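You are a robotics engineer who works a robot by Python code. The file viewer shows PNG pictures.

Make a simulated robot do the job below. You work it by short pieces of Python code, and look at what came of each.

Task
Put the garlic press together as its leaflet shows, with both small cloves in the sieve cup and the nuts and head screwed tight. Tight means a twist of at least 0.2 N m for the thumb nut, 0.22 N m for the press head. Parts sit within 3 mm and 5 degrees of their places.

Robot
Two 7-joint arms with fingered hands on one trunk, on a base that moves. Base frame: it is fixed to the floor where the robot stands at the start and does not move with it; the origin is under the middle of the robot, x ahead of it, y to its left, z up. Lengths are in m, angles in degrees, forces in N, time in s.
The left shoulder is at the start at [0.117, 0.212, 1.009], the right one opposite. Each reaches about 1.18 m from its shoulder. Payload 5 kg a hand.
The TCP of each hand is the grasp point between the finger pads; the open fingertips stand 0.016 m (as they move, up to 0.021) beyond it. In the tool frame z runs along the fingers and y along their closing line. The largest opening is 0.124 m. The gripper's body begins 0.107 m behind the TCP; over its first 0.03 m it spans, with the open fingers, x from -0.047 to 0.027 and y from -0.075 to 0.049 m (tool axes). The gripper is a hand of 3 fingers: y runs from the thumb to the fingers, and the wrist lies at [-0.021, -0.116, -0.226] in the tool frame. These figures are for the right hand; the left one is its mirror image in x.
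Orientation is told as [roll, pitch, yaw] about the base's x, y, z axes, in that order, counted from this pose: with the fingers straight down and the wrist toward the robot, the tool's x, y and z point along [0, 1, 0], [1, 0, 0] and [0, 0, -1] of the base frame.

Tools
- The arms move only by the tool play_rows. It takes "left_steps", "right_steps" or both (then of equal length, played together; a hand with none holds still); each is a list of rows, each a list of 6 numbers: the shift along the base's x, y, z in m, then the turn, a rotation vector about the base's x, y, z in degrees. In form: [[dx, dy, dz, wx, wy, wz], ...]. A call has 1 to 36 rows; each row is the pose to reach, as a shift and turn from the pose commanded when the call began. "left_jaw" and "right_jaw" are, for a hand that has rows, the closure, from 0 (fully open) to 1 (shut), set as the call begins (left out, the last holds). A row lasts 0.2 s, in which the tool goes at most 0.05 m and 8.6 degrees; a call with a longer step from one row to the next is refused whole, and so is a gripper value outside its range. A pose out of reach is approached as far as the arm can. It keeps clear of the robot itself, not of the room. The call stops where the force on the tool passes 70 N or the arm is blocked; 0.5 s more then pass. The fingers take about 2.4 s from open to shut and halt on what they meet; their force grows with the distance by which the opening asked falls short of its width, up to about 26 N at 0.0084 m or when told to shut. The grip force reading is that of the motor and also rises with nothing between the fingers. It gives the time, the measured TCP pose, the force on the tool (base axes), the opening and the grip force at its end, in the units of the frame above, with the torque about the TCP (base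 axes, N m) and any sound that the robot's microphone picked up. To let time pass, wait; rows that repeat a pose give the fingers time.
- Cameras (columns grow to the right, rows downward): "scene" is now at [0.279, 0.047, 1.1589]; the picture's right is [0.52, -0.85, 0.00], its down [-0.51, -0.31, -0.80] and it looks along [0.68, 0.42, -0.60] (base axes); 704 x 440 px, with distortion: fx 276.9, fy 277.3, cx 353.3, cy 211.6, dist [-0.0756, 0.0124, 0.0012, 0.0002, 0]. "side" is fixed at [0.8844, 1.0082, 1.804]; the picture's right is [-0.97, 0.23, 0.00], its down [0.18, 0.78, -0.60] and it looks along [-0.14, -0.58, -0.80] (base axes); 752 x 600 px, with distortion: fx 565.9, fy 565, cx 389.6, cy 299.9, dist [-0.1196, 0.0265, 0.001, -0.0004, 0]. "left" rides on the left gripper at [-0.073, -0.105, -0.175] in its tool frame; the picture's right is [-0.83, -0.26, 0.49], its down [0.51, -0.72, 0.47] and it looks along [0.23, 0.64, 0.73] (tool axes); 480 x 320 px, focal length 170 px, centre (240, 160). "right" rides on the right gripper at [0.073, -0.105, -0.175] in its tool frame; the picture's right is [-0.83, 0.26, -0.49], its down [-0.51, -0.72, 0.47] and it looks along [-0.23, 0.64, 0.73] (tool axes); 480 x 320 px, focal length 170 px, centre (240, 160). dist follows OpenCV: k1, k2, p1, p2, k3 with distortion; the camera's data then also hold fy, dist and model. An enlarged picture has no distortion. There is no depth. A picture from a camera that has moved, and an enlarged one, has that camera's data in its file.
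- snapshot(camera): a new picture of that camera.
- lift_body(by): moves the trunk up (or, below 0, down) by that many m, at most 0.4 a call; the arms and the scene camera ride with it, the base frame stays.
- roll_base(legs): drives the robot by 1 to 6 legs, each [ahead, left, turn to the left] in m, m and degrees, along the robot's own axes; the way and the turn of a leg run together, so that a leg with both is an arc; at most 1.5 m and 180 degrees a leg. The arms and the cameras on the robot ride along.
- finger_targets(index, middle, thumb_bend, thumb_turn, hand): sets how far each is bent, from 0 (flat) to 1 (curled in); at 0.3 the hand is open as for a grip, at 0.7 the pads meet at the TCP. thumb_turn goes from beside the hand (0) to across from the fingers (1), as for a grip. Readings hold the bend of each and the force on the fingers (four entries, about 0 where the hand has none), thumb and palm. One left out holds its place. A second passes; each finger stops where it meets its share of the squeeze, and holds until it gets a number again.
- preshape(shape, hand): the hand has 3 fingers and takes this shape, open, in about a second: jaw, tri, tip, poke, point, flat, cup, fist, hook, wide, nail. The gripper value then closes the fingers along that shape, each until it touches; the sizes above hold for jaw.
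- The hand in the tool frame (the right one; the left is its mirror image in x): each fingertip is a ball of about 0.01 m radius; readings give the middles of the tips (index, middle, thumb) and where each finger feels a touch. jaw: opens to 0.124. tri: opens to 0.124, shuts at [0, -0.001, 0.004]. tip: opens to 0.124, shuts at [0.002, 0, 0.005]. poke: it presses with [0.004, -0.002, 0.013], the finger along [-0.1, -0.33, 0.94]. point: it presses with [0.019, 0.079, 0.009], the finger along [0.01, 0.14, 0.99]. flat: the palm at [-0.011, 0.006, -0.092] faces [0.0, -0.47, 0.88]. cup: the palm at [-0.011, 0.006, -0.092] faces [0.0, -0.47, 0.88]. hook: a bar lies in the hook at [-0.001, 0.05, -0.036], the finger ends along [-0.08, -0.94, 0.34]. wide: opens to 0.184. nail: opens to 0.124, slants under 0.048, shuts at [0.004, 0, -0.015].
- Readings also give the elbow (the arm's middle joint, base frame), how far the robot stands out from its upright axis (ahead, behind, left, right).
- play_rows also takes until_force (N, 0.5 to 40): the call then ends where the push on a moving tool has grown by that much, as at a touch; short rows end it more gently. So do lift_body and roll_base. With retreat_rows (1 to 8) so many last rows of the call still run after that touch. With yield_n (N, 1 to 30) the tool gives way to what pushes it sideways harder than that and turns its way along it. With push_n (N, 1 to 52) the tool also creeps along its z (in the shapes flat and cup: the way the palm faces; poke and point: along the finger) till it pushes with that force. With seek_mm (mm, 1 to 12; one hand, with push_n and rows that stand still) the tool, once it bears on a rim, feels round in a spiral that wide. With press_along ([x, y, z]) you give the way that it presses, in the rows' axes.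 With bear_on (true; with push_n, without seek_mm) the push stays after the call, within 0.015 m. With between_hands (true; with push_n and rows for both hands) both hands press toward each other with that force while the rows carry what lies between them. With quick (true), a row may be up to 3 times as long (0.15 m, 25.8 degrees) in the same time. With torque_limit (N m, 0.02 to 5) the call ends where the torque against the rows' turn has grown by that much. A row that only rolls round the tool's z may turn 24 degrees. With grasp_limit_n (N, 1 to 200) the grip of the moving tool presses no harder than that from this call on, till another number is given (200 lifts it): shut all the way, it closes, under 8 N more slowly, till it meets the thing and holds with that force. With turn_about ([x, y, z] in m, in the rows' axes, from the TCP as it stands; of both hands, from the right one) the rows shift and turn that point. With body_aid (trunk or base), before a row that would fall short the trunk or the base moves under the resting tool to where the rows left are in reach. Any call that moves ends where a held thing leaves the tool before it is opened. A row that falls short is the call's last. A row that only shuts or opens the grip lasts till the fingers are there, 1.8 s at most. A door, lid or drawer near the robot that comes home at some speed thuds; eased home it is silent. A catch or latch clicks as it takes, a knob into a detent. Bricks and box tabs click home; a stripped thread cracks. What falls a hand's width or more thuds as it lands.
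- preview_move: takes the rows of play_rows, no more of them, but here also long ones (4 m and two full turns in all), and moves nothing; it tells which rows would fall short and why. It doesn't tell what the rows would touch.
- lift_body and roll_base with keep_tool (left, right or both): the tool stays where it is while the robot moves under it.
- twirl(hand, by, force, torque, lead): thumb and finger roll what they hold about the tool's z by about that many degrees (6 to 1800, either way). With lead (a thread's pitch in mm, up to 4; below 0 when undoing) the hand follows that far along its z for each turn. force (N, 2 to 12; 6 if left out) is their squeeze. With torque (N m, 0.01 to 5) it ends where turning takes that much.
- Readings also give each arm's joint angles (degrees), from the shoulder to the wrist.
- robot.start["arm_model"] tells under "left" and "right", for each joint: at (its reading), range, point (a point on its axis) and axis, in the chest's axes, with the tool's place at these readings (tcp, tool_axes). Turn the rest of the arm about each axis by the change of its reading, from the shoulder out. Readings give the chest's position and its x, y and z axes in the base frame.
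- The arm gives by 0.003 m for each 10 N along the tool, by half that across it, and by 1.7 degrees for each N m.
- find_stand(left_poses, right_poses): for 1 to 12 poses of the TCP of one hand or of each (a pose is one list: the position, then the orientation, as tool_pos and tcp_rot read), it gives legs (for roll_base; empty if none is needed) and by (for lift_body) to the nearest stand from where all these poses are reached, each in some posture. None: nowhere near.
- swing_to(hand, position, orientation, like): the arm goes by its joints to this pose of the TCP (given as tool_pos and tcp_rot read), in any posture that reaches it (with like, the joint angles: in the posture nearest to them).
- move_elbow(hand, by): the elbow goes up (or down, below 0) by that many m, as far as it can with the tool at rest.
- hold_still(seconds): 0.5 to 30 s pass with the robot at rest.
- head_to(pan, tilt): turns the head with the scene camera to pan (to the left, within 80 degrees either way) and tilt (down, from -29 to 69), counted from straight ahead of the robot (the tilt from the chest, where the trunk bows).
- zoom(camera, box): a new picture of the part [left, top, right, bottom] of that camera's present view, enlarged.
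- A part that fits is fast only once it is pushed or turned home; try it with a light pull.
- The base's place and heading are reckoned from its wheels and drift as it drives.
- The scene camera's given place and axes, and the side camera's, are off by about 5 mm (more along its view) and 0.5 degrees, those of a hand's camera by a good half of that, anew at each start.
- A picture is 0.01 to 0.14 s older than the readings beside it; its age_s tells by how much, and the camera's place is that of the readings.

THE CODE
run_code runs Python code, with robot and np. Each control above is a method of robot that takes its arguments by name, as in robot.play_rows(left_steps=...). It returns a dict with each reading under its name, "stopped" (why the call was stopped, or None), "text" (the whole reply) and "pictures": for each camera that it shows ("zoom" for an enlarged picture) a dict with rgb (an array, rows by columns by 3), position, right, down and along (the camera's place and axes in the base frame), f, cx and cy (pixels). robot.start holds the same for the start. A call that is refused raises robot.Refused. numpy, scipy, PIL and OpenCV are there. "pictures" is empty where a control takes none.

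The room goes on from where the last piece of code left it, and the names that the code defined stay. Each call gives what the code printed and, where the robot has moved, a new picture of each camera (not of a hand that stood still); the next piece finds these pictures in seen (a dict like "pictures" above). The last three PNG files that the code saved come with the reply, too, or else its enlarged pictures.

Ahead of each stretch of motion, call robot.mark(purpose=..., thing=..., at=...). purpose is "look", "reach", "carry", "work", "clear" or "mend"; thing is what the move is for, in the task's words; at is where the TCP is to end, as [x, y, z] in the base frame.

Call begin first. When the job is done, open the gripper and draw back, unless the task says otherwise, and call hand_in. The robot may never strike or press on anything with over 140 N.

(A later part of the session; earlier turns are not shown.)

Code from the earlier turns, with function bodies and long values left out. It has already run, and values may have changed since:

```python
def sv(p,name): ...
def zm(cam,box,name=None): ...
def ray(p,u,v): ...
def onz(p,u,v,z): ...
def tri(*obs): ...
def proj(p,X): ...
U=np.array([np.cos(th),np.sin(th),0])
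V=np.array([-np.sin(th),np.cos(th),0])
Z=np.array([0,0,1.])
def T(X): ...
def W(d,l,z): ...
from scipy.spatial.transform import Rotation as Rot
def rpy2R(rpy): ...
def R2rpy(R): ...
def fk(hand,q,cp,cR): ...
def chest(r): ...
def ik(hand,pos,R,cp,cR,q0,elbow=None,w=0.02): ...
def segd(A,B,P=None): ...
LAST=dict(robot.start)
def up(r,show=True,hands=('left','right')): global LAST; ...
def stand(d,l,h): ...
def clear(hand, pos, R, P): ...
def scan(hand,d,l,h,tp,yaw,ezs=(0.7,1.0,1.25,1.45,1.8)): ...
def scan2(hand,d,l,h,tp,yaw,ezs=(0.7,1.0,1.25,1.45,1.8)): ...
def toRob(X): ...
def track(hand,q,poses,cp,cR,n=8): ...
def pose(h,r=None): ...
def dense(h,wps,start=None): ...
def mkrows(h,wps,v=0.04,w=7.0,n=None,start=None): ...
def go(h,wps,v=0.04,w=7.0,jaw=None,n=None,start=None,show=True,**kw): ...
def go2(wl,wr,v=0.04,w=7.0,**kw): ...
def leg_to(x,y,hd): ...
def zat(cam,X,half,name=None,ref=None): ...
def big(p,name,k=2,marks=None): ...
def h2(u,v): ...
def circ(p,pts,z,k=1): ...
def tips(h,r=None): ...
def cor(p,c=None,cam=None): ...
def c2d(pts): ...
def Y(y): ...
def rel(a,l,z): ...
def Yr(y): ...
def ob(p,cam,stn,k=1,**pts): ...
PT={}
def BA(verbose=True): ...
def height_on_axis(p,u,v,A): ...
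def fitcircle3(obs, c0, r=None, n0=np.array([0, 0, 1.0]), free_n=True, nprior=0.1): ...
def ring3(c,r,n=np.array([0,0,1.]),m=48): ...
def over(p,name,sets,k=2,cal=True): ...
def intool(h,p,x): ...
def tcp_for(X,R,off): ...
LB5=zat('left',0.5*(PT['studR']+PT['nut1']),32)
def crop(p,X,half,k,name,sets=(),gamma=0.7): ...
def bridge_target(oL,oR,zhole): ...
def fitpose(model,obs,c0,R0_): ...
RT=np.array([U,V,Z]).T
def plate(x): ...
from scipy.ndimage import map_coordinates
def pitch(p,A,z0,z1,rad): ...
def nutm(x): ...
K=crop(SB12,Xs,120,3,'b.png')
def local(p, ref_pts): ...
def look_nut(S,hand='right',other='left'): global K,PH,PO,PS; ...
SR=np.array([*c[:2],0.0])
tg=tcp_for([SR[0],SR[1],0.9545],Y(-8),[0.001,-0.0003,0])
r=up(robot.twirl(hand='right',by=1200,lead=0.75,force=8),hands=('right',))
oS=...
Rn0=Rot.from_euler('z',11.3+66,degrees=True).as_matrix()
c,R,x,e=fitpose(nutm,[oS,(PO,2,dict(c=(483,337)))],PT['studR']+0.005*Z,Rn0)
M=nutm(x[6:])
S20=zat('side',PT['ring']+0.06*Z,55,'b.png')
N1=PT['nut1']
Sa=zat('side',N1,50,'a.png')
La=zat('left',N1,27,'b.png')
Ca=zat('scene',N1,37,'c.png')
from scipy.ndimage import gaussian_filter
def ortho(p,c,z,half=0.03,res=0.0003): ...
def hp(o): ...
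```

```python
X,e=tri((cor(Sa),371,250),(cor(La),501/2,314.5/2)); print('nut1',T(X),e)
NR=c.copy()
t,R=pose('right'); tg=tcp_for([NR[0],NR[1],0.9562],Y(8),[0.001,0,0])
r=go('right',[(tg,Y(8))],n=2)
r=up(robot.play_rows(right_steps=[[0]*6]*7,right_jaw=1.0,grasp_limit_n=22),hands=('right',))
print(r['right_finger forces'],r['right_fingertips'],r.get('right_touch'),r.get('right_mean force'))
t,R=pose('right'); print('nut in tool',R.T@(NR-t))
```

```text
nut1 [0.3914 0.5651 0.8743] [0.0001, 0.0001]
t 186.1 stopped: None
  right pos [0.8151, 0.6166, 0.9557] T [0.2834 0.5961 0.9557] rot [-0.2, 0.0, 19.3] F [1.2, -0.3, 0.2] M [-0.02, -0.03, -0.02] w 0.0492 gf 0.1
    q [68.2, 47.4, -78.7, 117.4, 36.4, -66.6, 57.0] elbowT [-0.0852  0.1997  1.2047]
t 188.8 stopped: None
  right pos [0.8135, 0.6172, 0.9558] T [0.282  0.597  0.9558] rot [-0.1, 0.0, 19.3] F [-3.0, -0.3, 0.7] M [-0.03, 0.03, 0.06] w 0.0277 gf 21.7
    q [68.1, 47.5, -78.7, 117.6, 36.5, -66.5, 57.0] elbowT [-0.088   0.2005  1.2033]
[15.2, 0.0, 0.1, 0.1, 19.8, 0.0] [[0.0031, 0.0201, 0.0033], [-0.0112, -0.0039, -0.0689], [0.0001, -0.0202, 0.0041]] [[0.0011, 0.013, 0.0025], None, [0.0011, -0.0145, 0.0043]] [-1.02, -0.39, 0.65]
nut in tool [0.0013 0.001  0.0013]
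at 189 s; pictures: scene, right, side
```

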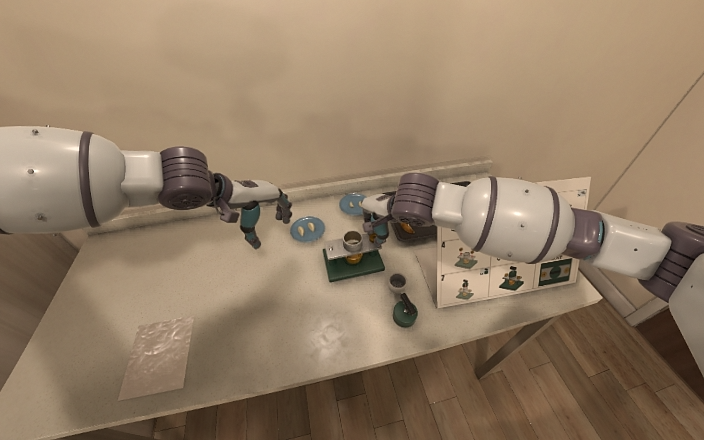

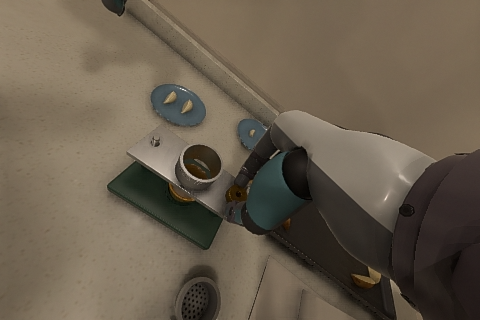

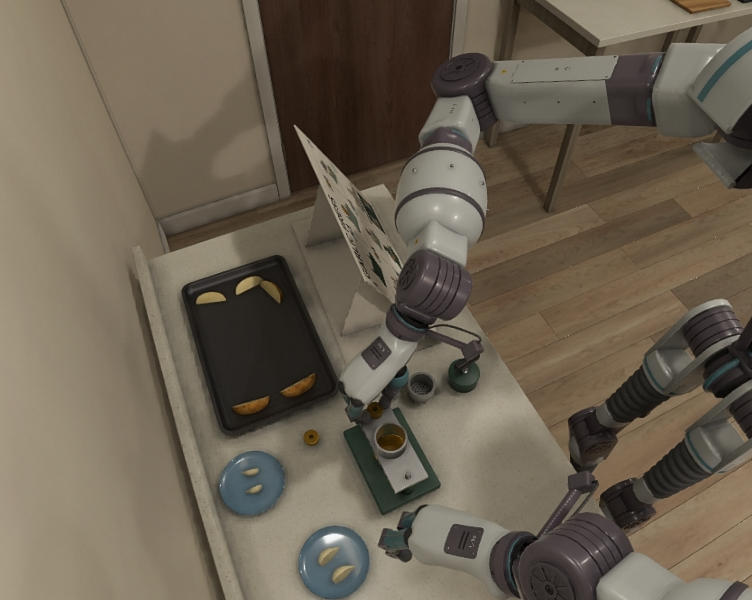

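```python
Sb0=zat('side',NR,50); K0=crop(Sb0,NR,120,3,'a.png')
t,R=pose('right'); piv=(R@np.array([0.0012,0.0,0])).round(4).tolist()
r=up(robot.play_rows(right_steps=[[0,0,0,0,0,-a] for a in np.arange(1.2,36.1,1.2)],torque_limit=0.3,turn_about=piv),hands=('right',))
print(r['right_finger forces'],r['right_fingertips'],r.get('right_touch'),r.get('right_mean force'))
print([l for l in r['text'].split('\n') if 'sound' in l or 'hear' in l or 'torque' in l])
Sb1=zat('side',NR,50); K1=crop(Sb1,NR,120,3,'b.png')
```

```text
t 196.9 stopped: None
  right pos [0.8126, 0.615, 0.9546] T [0.2806 0.595  0.9546] rot [0.2, 0.1, -16.5] F [-5.7, -3.4, 0.1] M [-0.01, 0.0, 0.12] w 0.0249 gf 21.9
    q [64.3, 39.2, -75.1, 117.4, 26.4, -94.6, 88.3] elbowT [-0.0531  0.2497  1.1597]
[14.2, 0.1, 0.0, 0.1, 18.3, 0.1] [[0.0023, 0.0189, 0.004], [-0.0118, -0.0027, -0.0707], [0.0024, -0.0202, 0.0029]] [[0.0019, 0.0122, 0.0038], None, [0.004, -0.0131, 0.0032]] None
[]
at 197 s; pictures: scene, right, side, a.png, b.png
```

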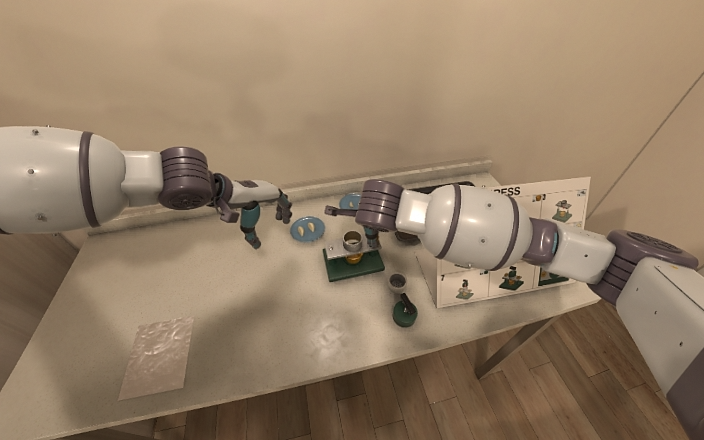

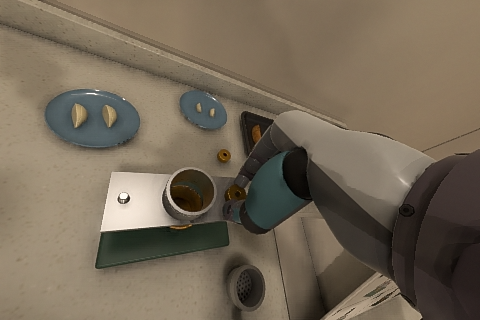

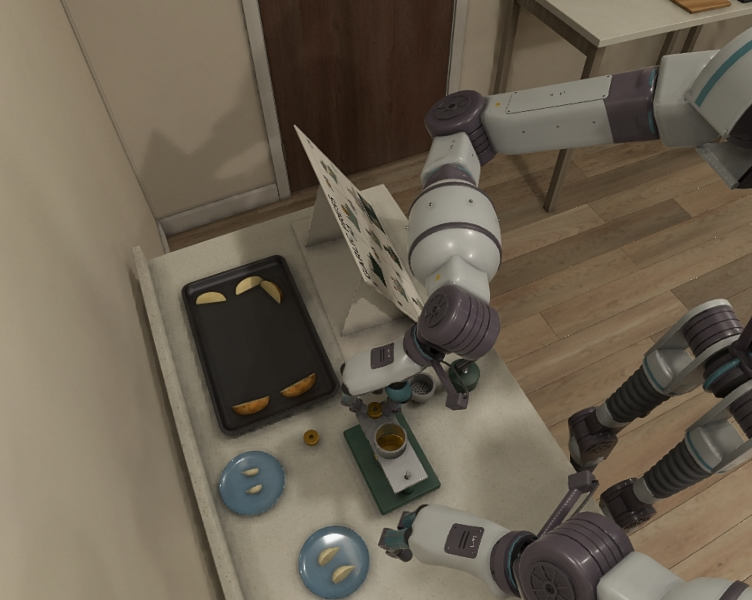

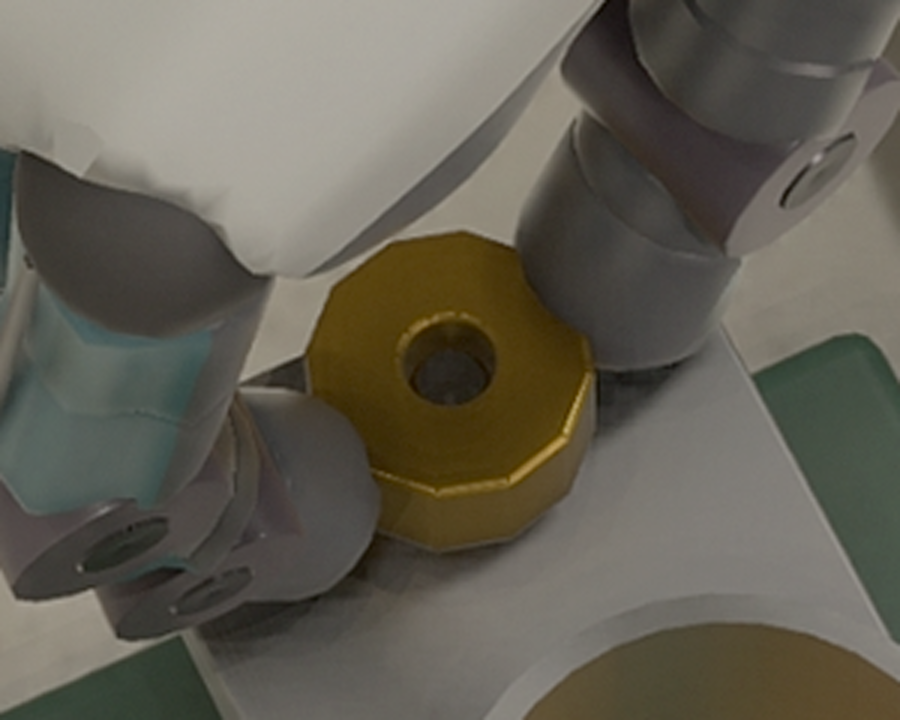

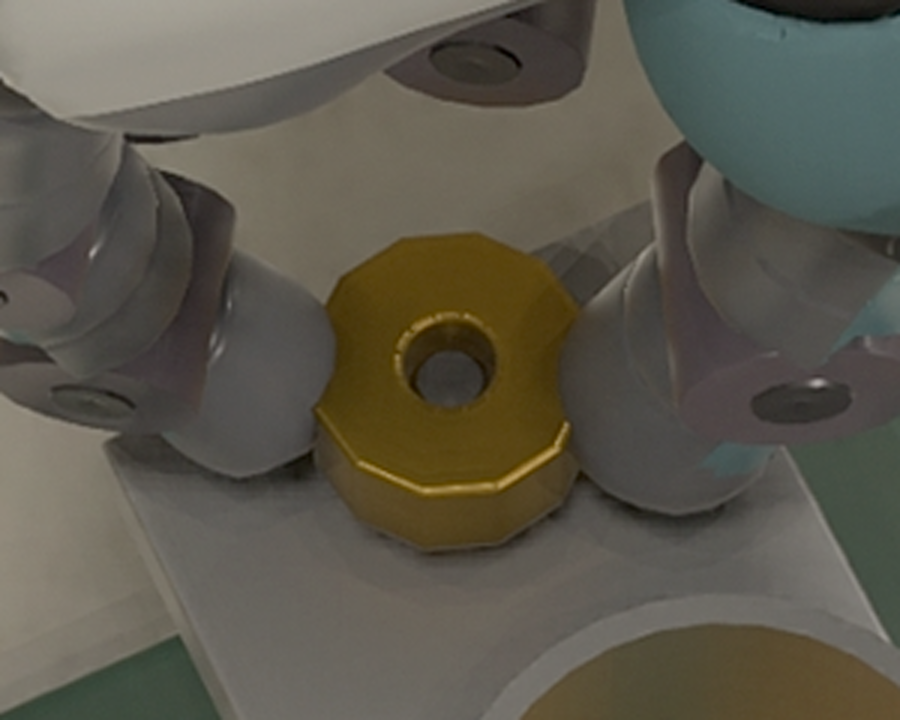

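```python
def sounds(r): return [l for l in r['text'].split('\n') if any(w in l.lower() for w in('sound','heard','crack','click','thud'))]
def stroke(h,C,z,y0,y1,tl,offx,step=1.5,grip=26,open_=0.68):
    tg=tcp_for([C[0],C[1],z],Y(y0),[offx,0,0])
    up(robot.play_rows(**{h+'_steps':[[0]*6],h+'_jaw':open_}),False)
    r=go(h,[(tg,Y(y0))],w=8,show=False)
    t,R=pose(h); dv=tg-t
    r=up(robot.play_rows(**{h+'_steps':[[*dv,0,0,0]]*5,h+'_jaw':1.0},grasp_limit_n=grip),hands=(h,))
    print(r[h+'_finger forces'],r[h+'_fingertips'],r.get(h+'_touch'))
    t,R=pose(h); piv=(np.array([C[0],C[1],t[2]])-t).round(4).tolist()
    r=up(robot.play_rows(**{h+'_steps':[[0,0,0,0,0,-a] for a in np.arange(step,y0-y1+0.01,step)]},torque_limit=tl,turn_about=piv),hands=(h,))
    print(r[h+'_finger forces'],r[h+'_fingertips'],r.get(h+'_touch'),sounds(r))
    return r
r=stroke('right',NR,0.9558,12,-28,0.3,0.002)
Sb1=zat('side',NR,50); K1=crop(Sb1,NR,120,3,'b.png'); Lb1=zat('left',NR,27,'c.png')
```

```text
t 202.4 stopped: None
  right pos [0.8137, 0.6179, 0.9567] T [0.2823 0.5977 0.9567] rot [-0.2, 0.0, 22.9] F [-1.4, 0.1, 1.9] M [-0.01, 0.1, 0.0] w 0.0313 gf 13.9
    q [67.7, 48.0, -77.9, 117.2, 38.3, -64.5, 52.3] elbowT [-0.0921  0.2011  1.2012]
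[0.0, 0.0, 0.0, 0.0, 2.9, 0.1] [[0.001, 0.0289, 0.0046], [-0.0113, -0.004, -0.0568], [0.0002, -0.0224, 0.0045]] [None, None, [0.0032, -0.0223, 0.0123]]
t 206.2 stopped: stopped in row 12 (right hand): the torque grew by the amount asked; the commanded pose is now the measured one
  right pos [0.8126, 0.6168, 0.9564] T [0.281  0.5968 0.9564] rot [-0.1, -0.2, 7.4] F [-0.3, -0.2, 0.8] M [-0.01, -0.03, 0.26] w 0.0237 gf 25.7
    q [65.8, 45.2, -76.6, 118.8, 30.9, -76.2, 68.3] elbowT [-0.083   0.2153  1.1817]
[22.7, 0.0, 0.0, 0.0, 24.5, 0.0] [[0.0026, 0.0199, 0.0044], [-0.0119, -0.0021, -0.0708], [-0.0021, -0.0181, 0.003]] [[0.0012, 0.0143, 0.0031], None, [-0.0003, -0.0116, 0.0029]] []
at 206 s; pictures: scene, right, side, b.png, c.png
```

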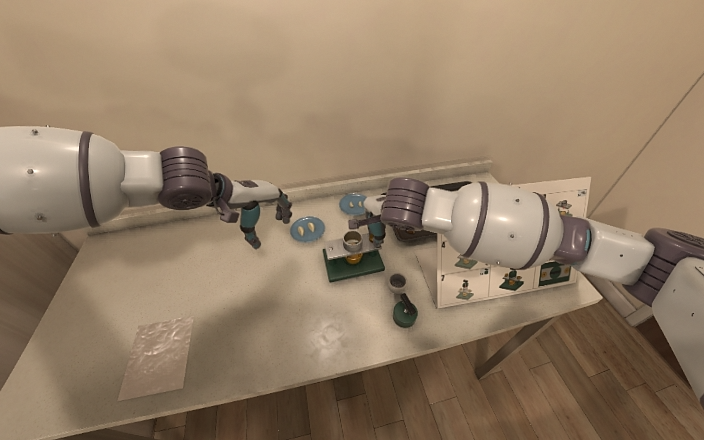

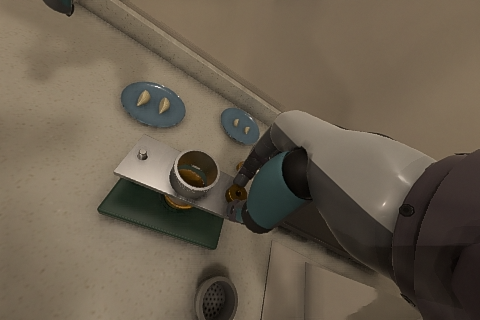

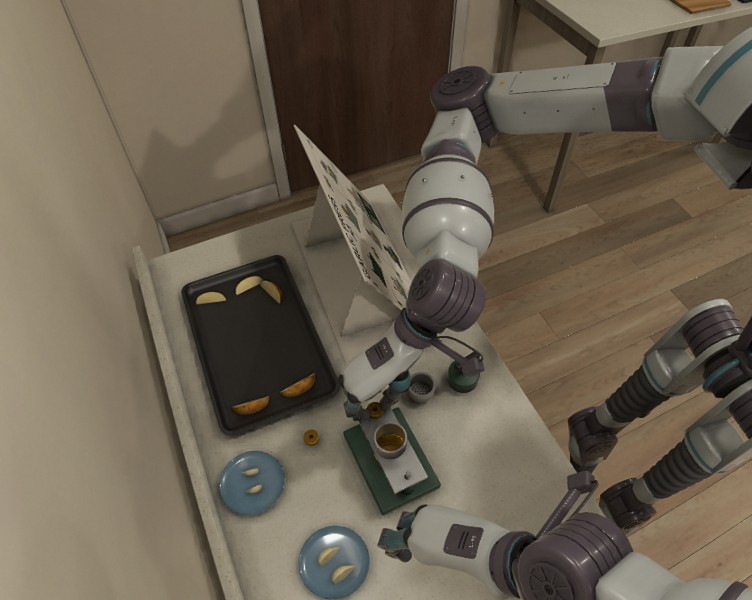

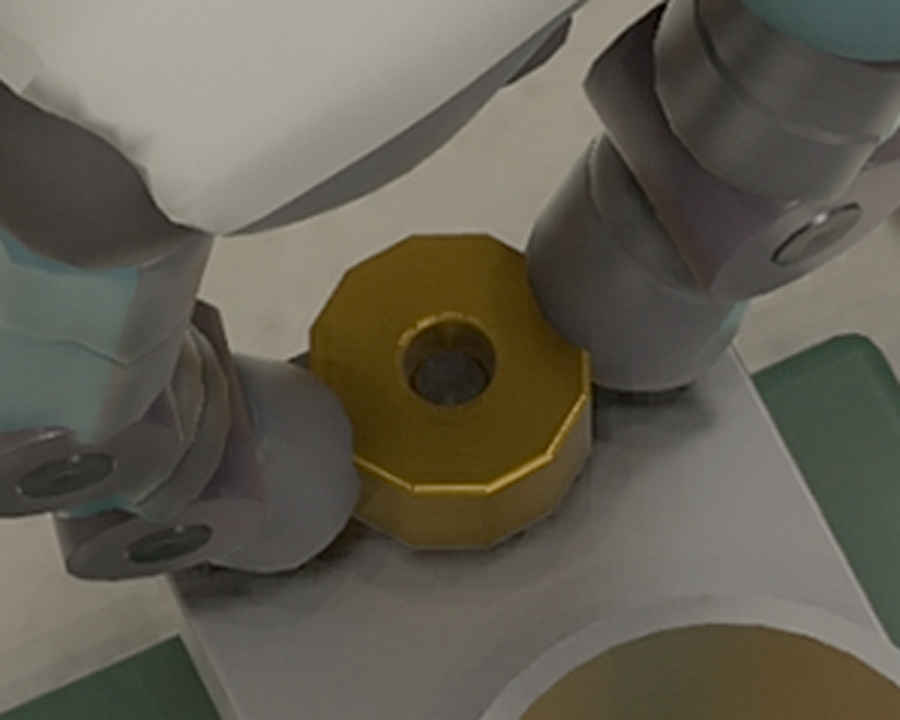

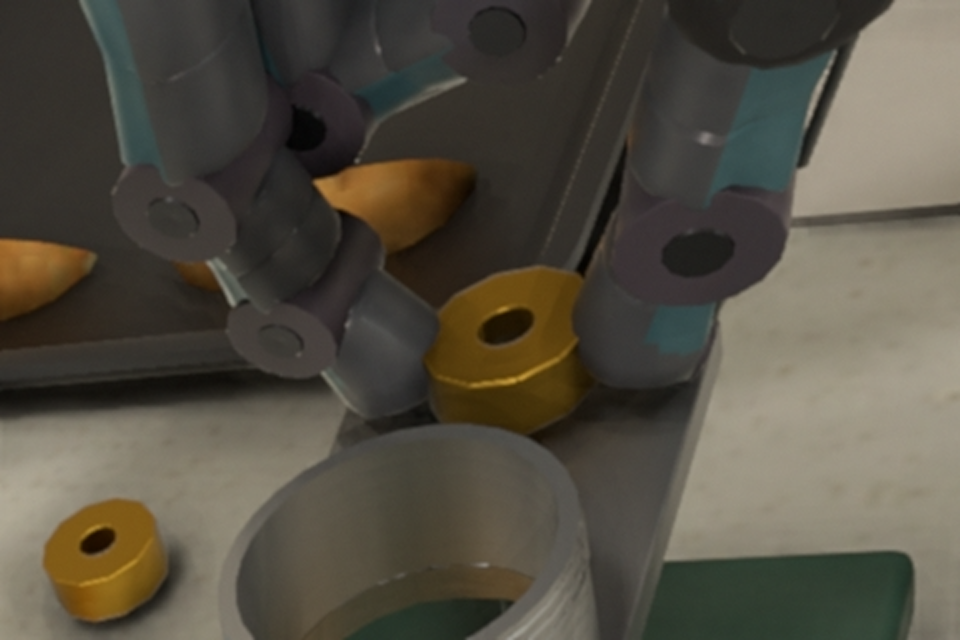

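```python
robot.mark(purpose='clear',thing='thumb nut',at=list(W(0.04,0.42,1.10)))
r=up(robot.play_rows(right_steps=[[0]*6]*2,right_jaw=0.62),hands=('right',))
t,R=pose('right')
wr=[(t+0.05*Z,R),(W(0.19,0.575,1.07),Y(3)),(W(0.04,0.43,1.10),Y(20))]
N1=W(0.3912,0.5651,0.8745); RN1=Y(-70)
wl=[(W(0.37,0.70,1.04),Y(-60)),(N1+0.10*Z+0.02*V,RN1),(tcp_for(N1+0.04*Z,RN1,[-0.001,0,0]),RN1)]
cp,cR=chest(LAST); track('right',np.array(LAST['right_joint angles']),wr,cp,cR); track('left',np.array(LAST['left_joint angles']),wl+[(N1,RN1)],cp,cR)
r=go('right',wr,v=0.03)
robot.mark(purpose='reach',thing='second thumb nut',at=list(N1))
r=up(robot.preshape(shape='tip',hand='left'),False)
r=go('left',wl,v=0.033,jaw=0.63)
print(r['left_fingertips'])
LN=zat('left',N1+0.01*Z,40,'a.png'); RN_=zat('right',PT['ring']+0.06*Z,32,'b.png'); CN=zat('scene',PT['ring']+0.06*Z,37,'c.png')
print(proj(cor(LN),N1)*2,proj(cor(LN),tips('left'))*2)
```

```text
t 208.0 stopped: None
  right pos [0.812, 0.6171, 0.9557] T [0.2805 0.5972 0.9557] rot [0.0, -0.1, 6.9] F [-0.1, -0.3, -0.5] M [-0.03, 0.01, -0.01] w 0.0476 gf 0.1
    q [65.7, 45.0, -76.6, 118.7, 30.8, -76.5, 68.7] elbowT [-0.0809  0.2169  1.1847]
  right [0.2805 0.5972 1.0057] q [ 69.  45. -75. 121.  35. -80.  68.] E [-0.07  0.21  1.2 ] err 0.000 clear 0.066
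  right [0.19  0.575 1.07 ] q [ 71.  56. -72. 135.  43. -80.  64.] E [-0.13  0.16  1.25] err 0.000 clear 0.066
  right [0.04 0.43 1.1 ] q [ 87.  94. -88. 144.  69. -50.  26.] E [-0.41  0.1   1.37] err 0.004 clear 0.070
  left [0.37 0.7  1.04] q [ 112.   37. -121.  103.   80.  -30.   23.] E [0.18 1.18 1.45] err 0.000 clear 0.215
  left [0.3912 0.5851 0.9745] q [ 102.   23. -117.   87.   92.  -28.    4.] E [0.21 1.07 1.39] err 0.000 clear 0.147
  left [0.3921 0.5654 0.9145] q [  97.   19. -118.   82.   90.  -25.    4.] E [0.22 1.04 1.35] err 0.000 clear 0.148
  left [0.3912 0.5651 0.8745] q [  94.   18. -119.   79.   89.  -23.    3.] E [0.22 1.03 1.32] err 0.000 clear 0.157
t 210.6 stopped: None
  right pos [0.6619, 0.4988, 1.0913] T [0.1101 0.5106 1.0913] rot [0.0, 0.2, 23.0] F [1.1, -0.3, 0.4] M [0.02, 0.03, -0.02] w 0.0472 gf 0.0
    q [69.1, 73.6, -68.2, 143.8, 52.0, -68.0, 51.7] elbowT [-0.2608  0.1103  1.303 ]
t 214.6 stopped: None
  left pos [0.9291, 0.6078, 0.917] T [0.3935 0.5652 0.917 ] rot [0.2, 0.2, -58.5] F [1.1, -0.3, 0.1] M [-0.02, 0.01, -0.01] w 0.0457 gf 0.1
    q [97.9, 19.0, -118.7, 81.9, 90.5, -24.6, 4.7] elbowT [0.218  1.0376 1.3505]
[[-0.0006, 0.0321, 0.0045], [0.0129, -0.0033, -0.0575], [-0.0005, -0.0347, 0.003]]
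[[529.4379 322.4084]] [[371.1366 100.653 ]
 [108.0756 171.8581]
 [479.9472 460.1828]]
at 215 s; pictures: scene, right, left, side, a.png, b.png, c.png
```

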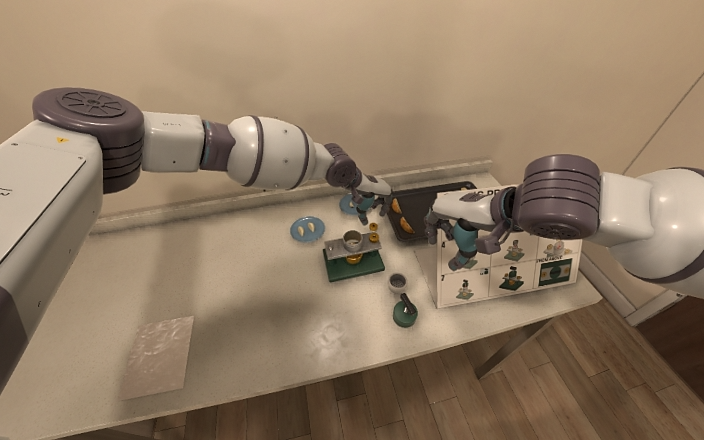

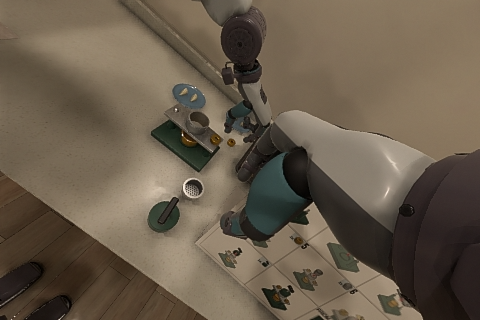

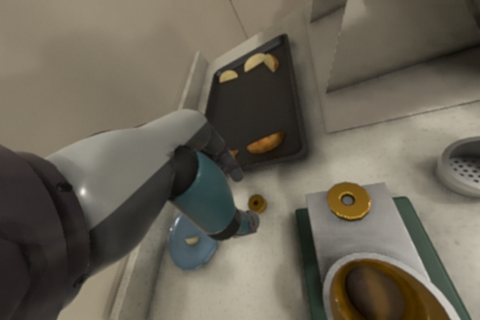

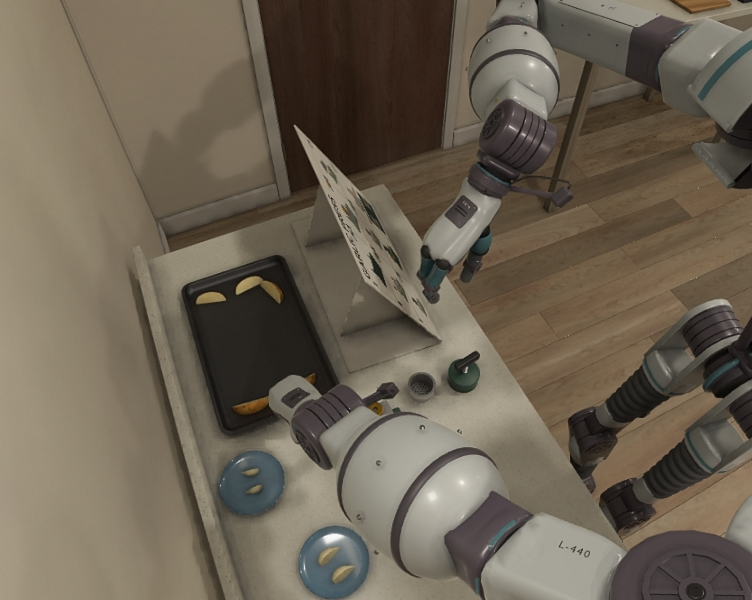

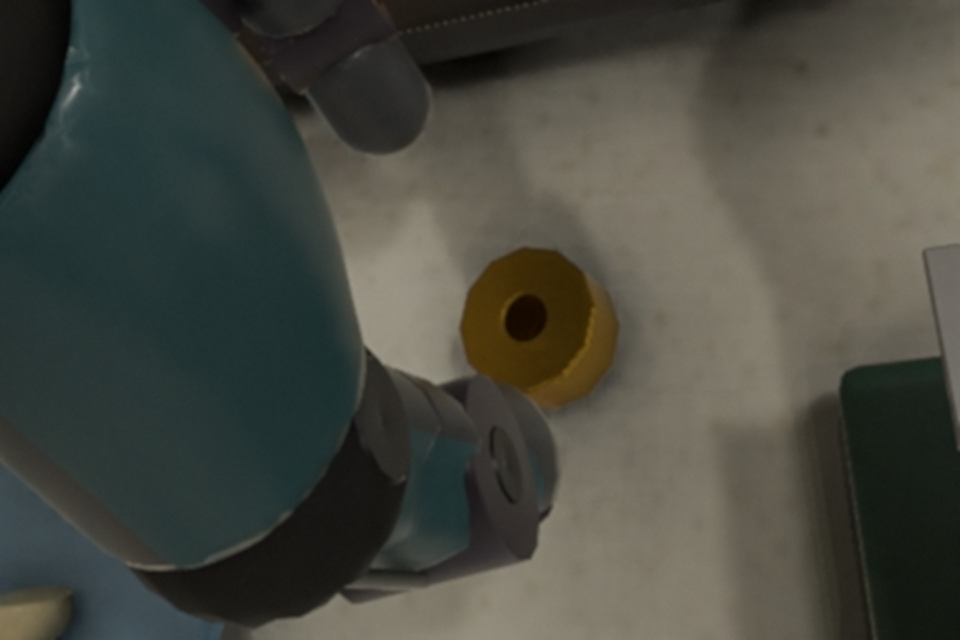

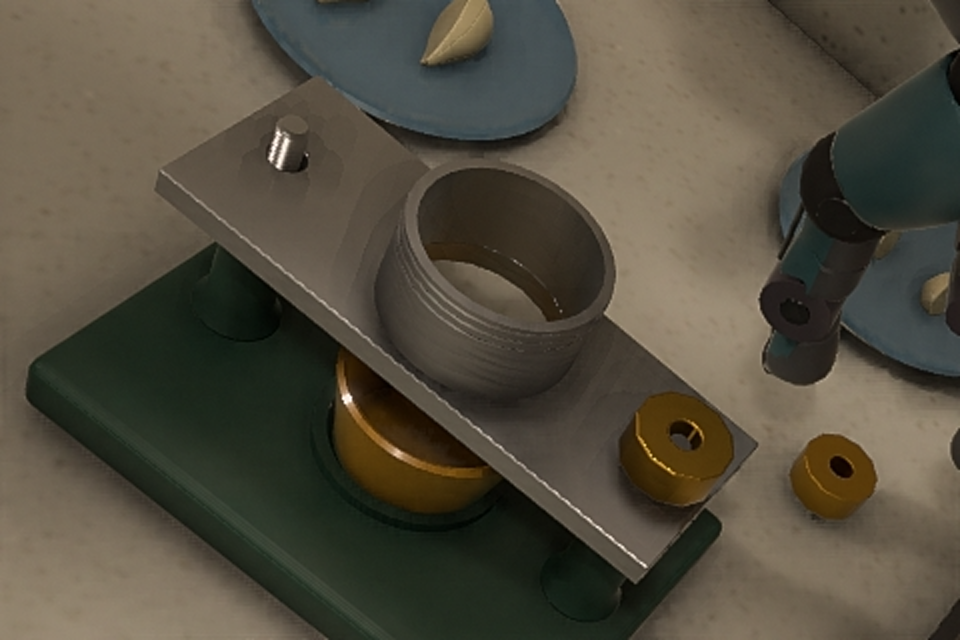

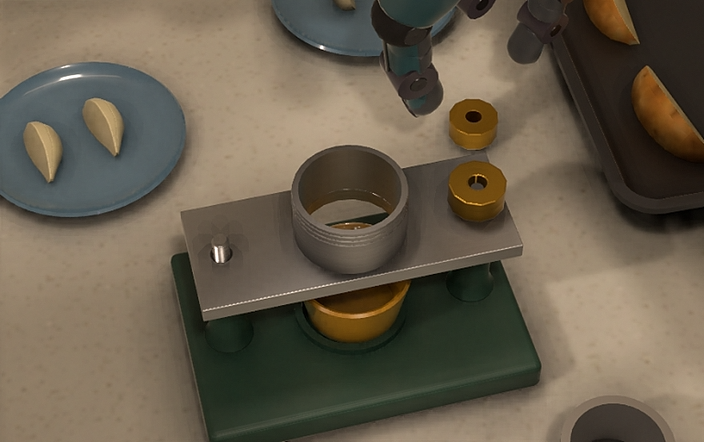

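```python
Xa=onz(cor(LN),525.5/2,317.5/2,0.8745)
q,d=local(LN,[(tips('left')[0],(379/2,103/2))]); Xb=onz(q,525.5/2,317.5/2,0.8745); print(T(Xa),T(Xb))
Xn=0.5*(Xa+Xb)
tg=tcp_for(Xn,RN1,[-0.001,-0.001,0]); print(T(tg))
r=go('left',[(tg*[1,1,0]+0.898*Z,RN1),(tg*[1,1,0]+0.872*Z,RN1)],v=0.005,until_force=3.0)
print(r['left_finger forces'],r['left_fingertips'],r.get('left_touch'))
LN2=zat('left',N1,40,'a.png'); RN2=zat('right',N1,27,'b.png'); CN2=zat('scene',N1,37,'c.png')
```

```text
[0.392  0.5641 0.8745] [0.3936 0.5635 0.8745]
[0.3941 0.5632 0.8745]
t 217.1 stopped: stopped in row 10 (left hand): the force on the tool changed by as much as was asked; the commanded pose now lies on the row's line, as far along as the tool got
  left pos [0.9304, 0.6063, 0.8762] T [0.3944 0.5634 0.8762] rot [-0.2, -0.1, -59.0] F [-0.1, 0.1, 0.5] M [0.01, 0.0, 0.0] w 0.0459 gf 0.0
    q [94.1, 18.0, -118.4, 78.3, 91.4, -22.8, 1.0] elbowT [0.2169 1.0286 1.3213]
[0.4, 0.0, 0.0, 0.1, 0.0, 0.0] [[-0.0006, 0.0321, 0.0045], [0.0129, -0.0033, -0.0575], [-0.0005, -0.0347, 0.003]] [[-0.0052, 0.0351, 0.0174], None, None]
at 217 s; pictures: scene, left, side, a.png, b.png, c.png
```

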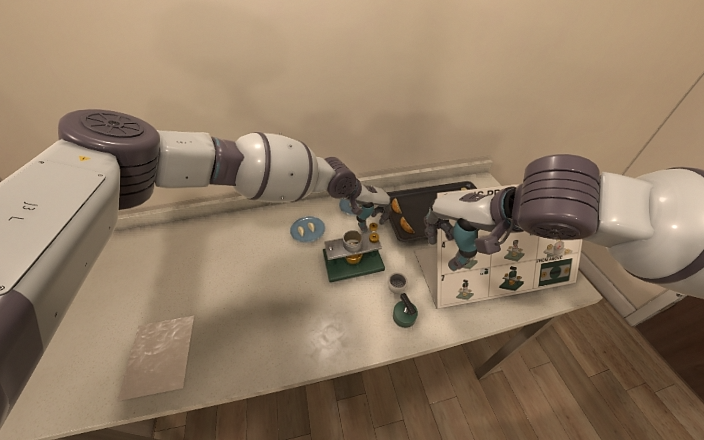

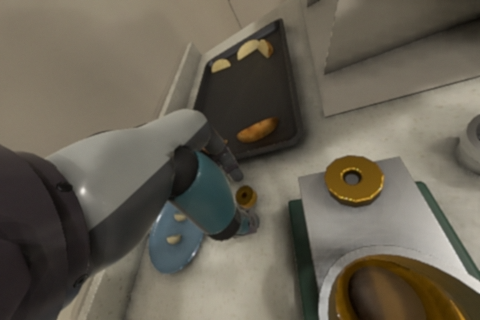

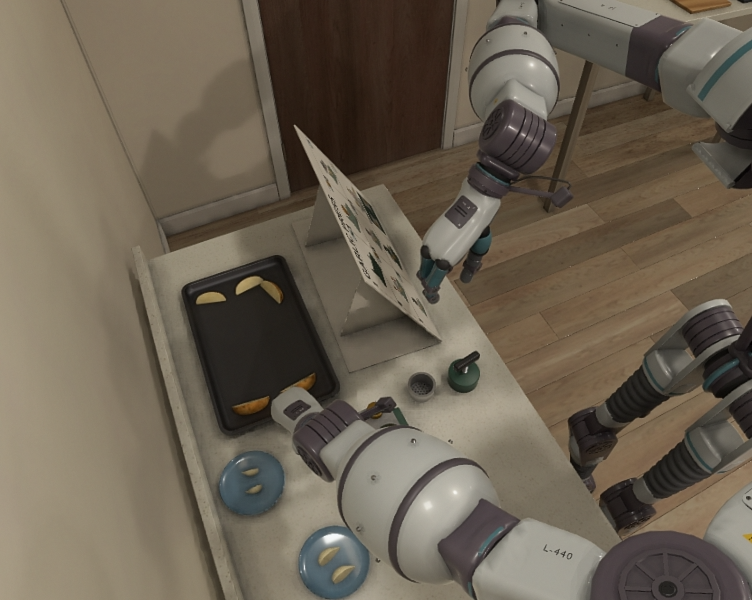

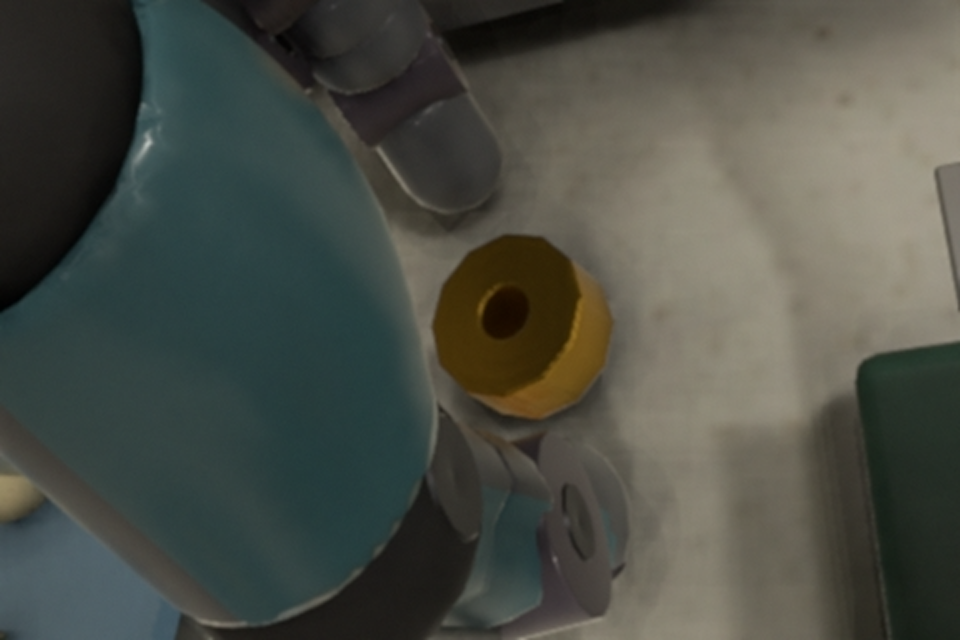

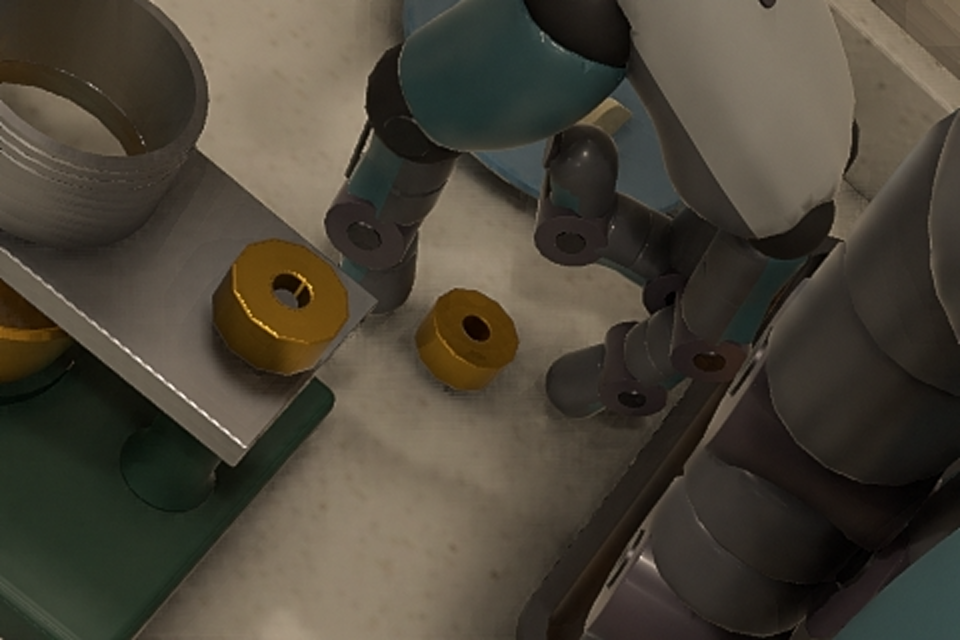

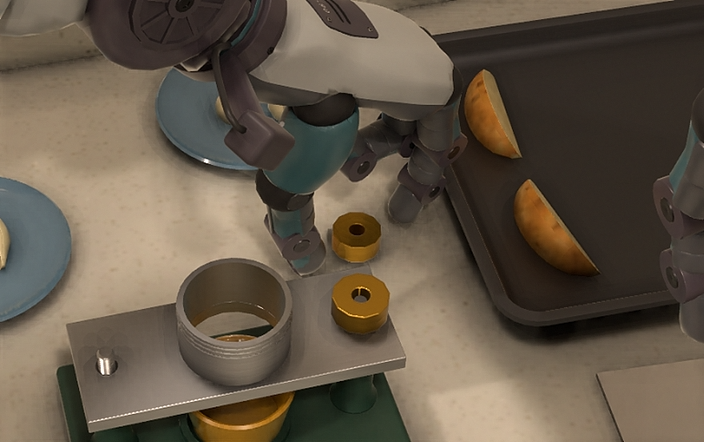

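```python
t,R=pose('left'); Xa=onz(cor(LN2),505/2,311/2,0.8745); print(R.T@(Xa-t),R.T@(N1-t))
# new places of the left stud and barrel after the base slid
qR,d=local(RN_,[(N1,(841/2,466/2))]); qC,d2=local(CN,[(N1,(474,116.5))]); print(d,d2)
SL,e=tri((qR,292/2,124/2),(qC,220,239.5),(cor(S20),451,429)); print('studL',T(SL),e)
BT,e=tri((qR,509/2,246/2),(qC,349.5,187.5),(cor(S20),358,234)); print('barrel',T(BT),e)
NRt,e=tri((qR,687/2,435/2),(qC,477.5,181.5)); print('nutR',T(NRt),e)
r=up(robot.play_rows(left_steps=[[*(0.0006*Z-0.0005*U),0,0,0]]*7,left_jaw=1.0,grasp_limit_n=10),hands=('left',))
print(r['left_finger forces'],r['left_fingertips'],r.get('left_touch'))
LN3=zat('left',N1,27,'a.png')
```

```text
[-0.0015 -0.0025  0.0017] [-0.0025 -0.0027  0.0017]
[3.0823 0.3507] [-0.3279 -0.2821]
studL [0.2798 0.7181 0.9498] [0.0002, 0.0001, 0.0002]
barrel [0.2824 0.6583 0.9653] [0.0006, 0.0009, 0.0006]
nutR [0.284  0.5976 0.9531] [0.0001, 0.0001]
t 219.2 stopped: None
  left pos [0.929, 0.6064, 0.8764] T [0.3931 0.5638 0.8764] rot [-0.2, -0.2, -59.0] F [0.7, 0.2, 0.7] M [-0.03, -0.02, 0.01] w 0.0201 gf 10.7
    q [94.2, 18.0, -118.5, 78.6, 91.0, -22.7, 1.4] elbowT [0.2115 1.0318 1.3197]
[10.4, 0.0, 0.0, 0.1, 8.6, 0.0] [[-0.0012, 0.0189, 0.005], [0.0131, -0.0046, -0.0648], [0.0002, -0.0205, 0.0035]] [[-0.0026, 0.0132, 0.0073], None, [-0.0002, -0.0138, 0.0028]]
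at 219 s; pictures: scene, left, side, a.png
```

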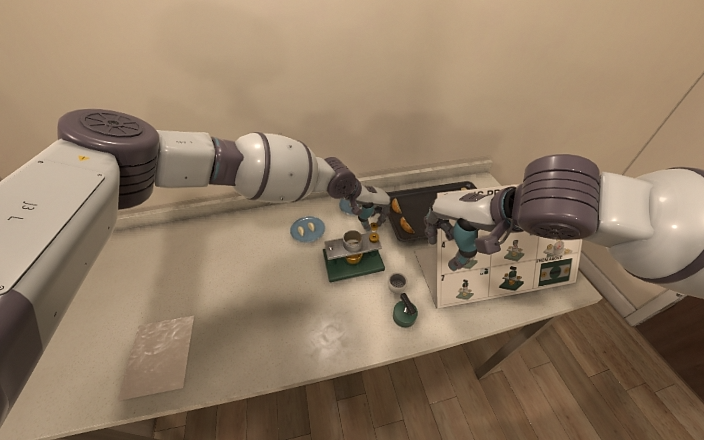

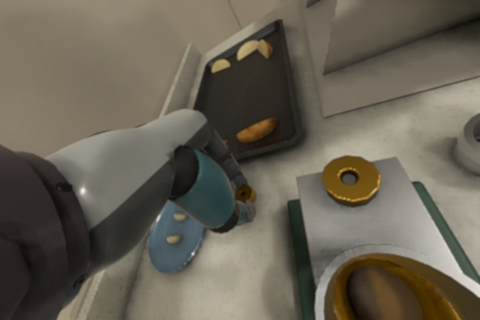

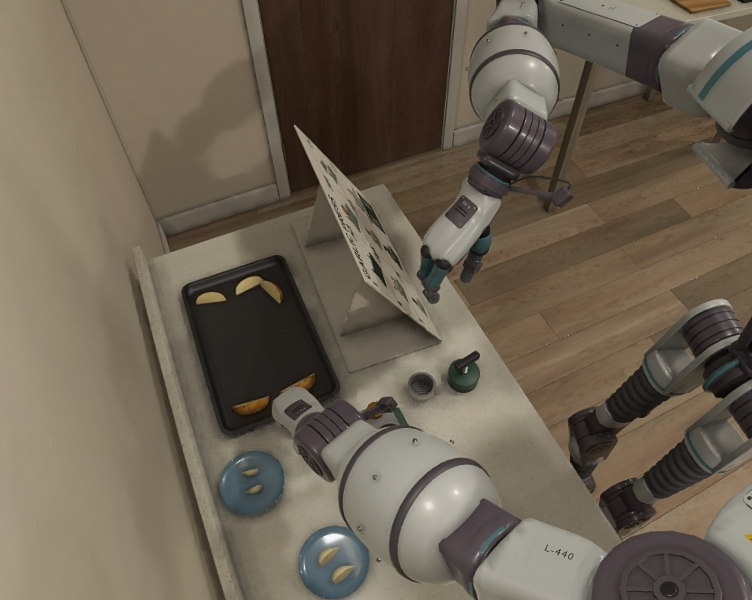

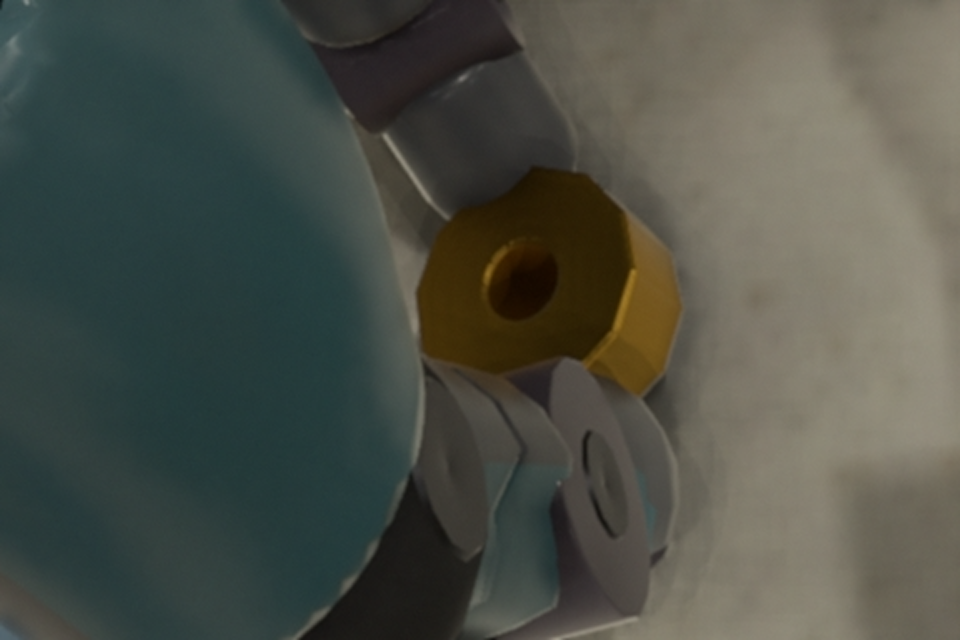

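```python
t,R=pose('left'); Xa=onz(cor(LN3),521/2,279/2,0.8745); noL=R.T@(Xa-t); print(noL)
RL2=Y(0)
tg=tcp_for(SL+0.020*Z,RL2,noL)
wl=[(t+0.04*Z,R),(W(0.375,0.62,0.995),Y(-52)),(tg+0.03*Z+0.015*U,Y(-8)),(tg,RL2)]
cp,cR=chest(LAST); track('left',np.array(LAST['left_joint angles']),wl,cp,cR)
robot.mark(purpose='carry',thing='second thumb nut',at=list(tg-0.01*Z))
r=go('left',wl,v=0.028)
print('err',T(r['left_tool_pos'])-T(tg),r['left_fingertips'],r.get('left_touch'))
look_nut(SL,'left','right')
```

```text
[-0.0006  0.0009  0.0019]
  left [0.3931 0.5638 0.9164] q [  97.   19. -118.   81.   92.  -25.    2.] E [0.22 1.04 1.35] err 0.000 clear 0.156
  left [0.375 0.62  0.995] q [ 105.   28. -117.   98.   64.  -35.   46.] E [0.2  1.11 1.4 ] err 0.000 clear 0.151
  left [0.2938 0.7187 1.0017] q [ 100.   36. -112.  120.   42.  -74.   99.] E [0.19 1.17 1.37] err 0.000 clear 0.157
  left [0.2788 0.7187 0.9717] q [  97.   33. -112.  120.   40.  -80.  108.] E [0.19 1.16 1.35] err 0.000 clear 0.161
t 222.7 stopped: None
  left pos [0.7863, 0.7365, 0.973] T [0.2787 0.7193 0.973 ] rot [0.1, 0.2, 11.3] F [-0.2, -0.8, 0.2] M [0.04, -0.02, 0.0] w 0.0181 gf 10.0
    q [99.8, 32.5, -115.2, 119.9, 41.0, -78.2, 110.3] elbowT [0.197  1.1504 1.3668]
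err [-0.0002  0.0006  0.0013] [[-0.0012, 0.0189, 0.005], [0.0134, -0.0018, -0.0707], [-0.0012, -0.0212, 0.0045]] [[-0.002, 0.0122, 0.0047], None, [-0.0007, -0.0122, 0.0034]]
at 223 s; pictures: scene, left, side, a.png, c.png, b.png
```

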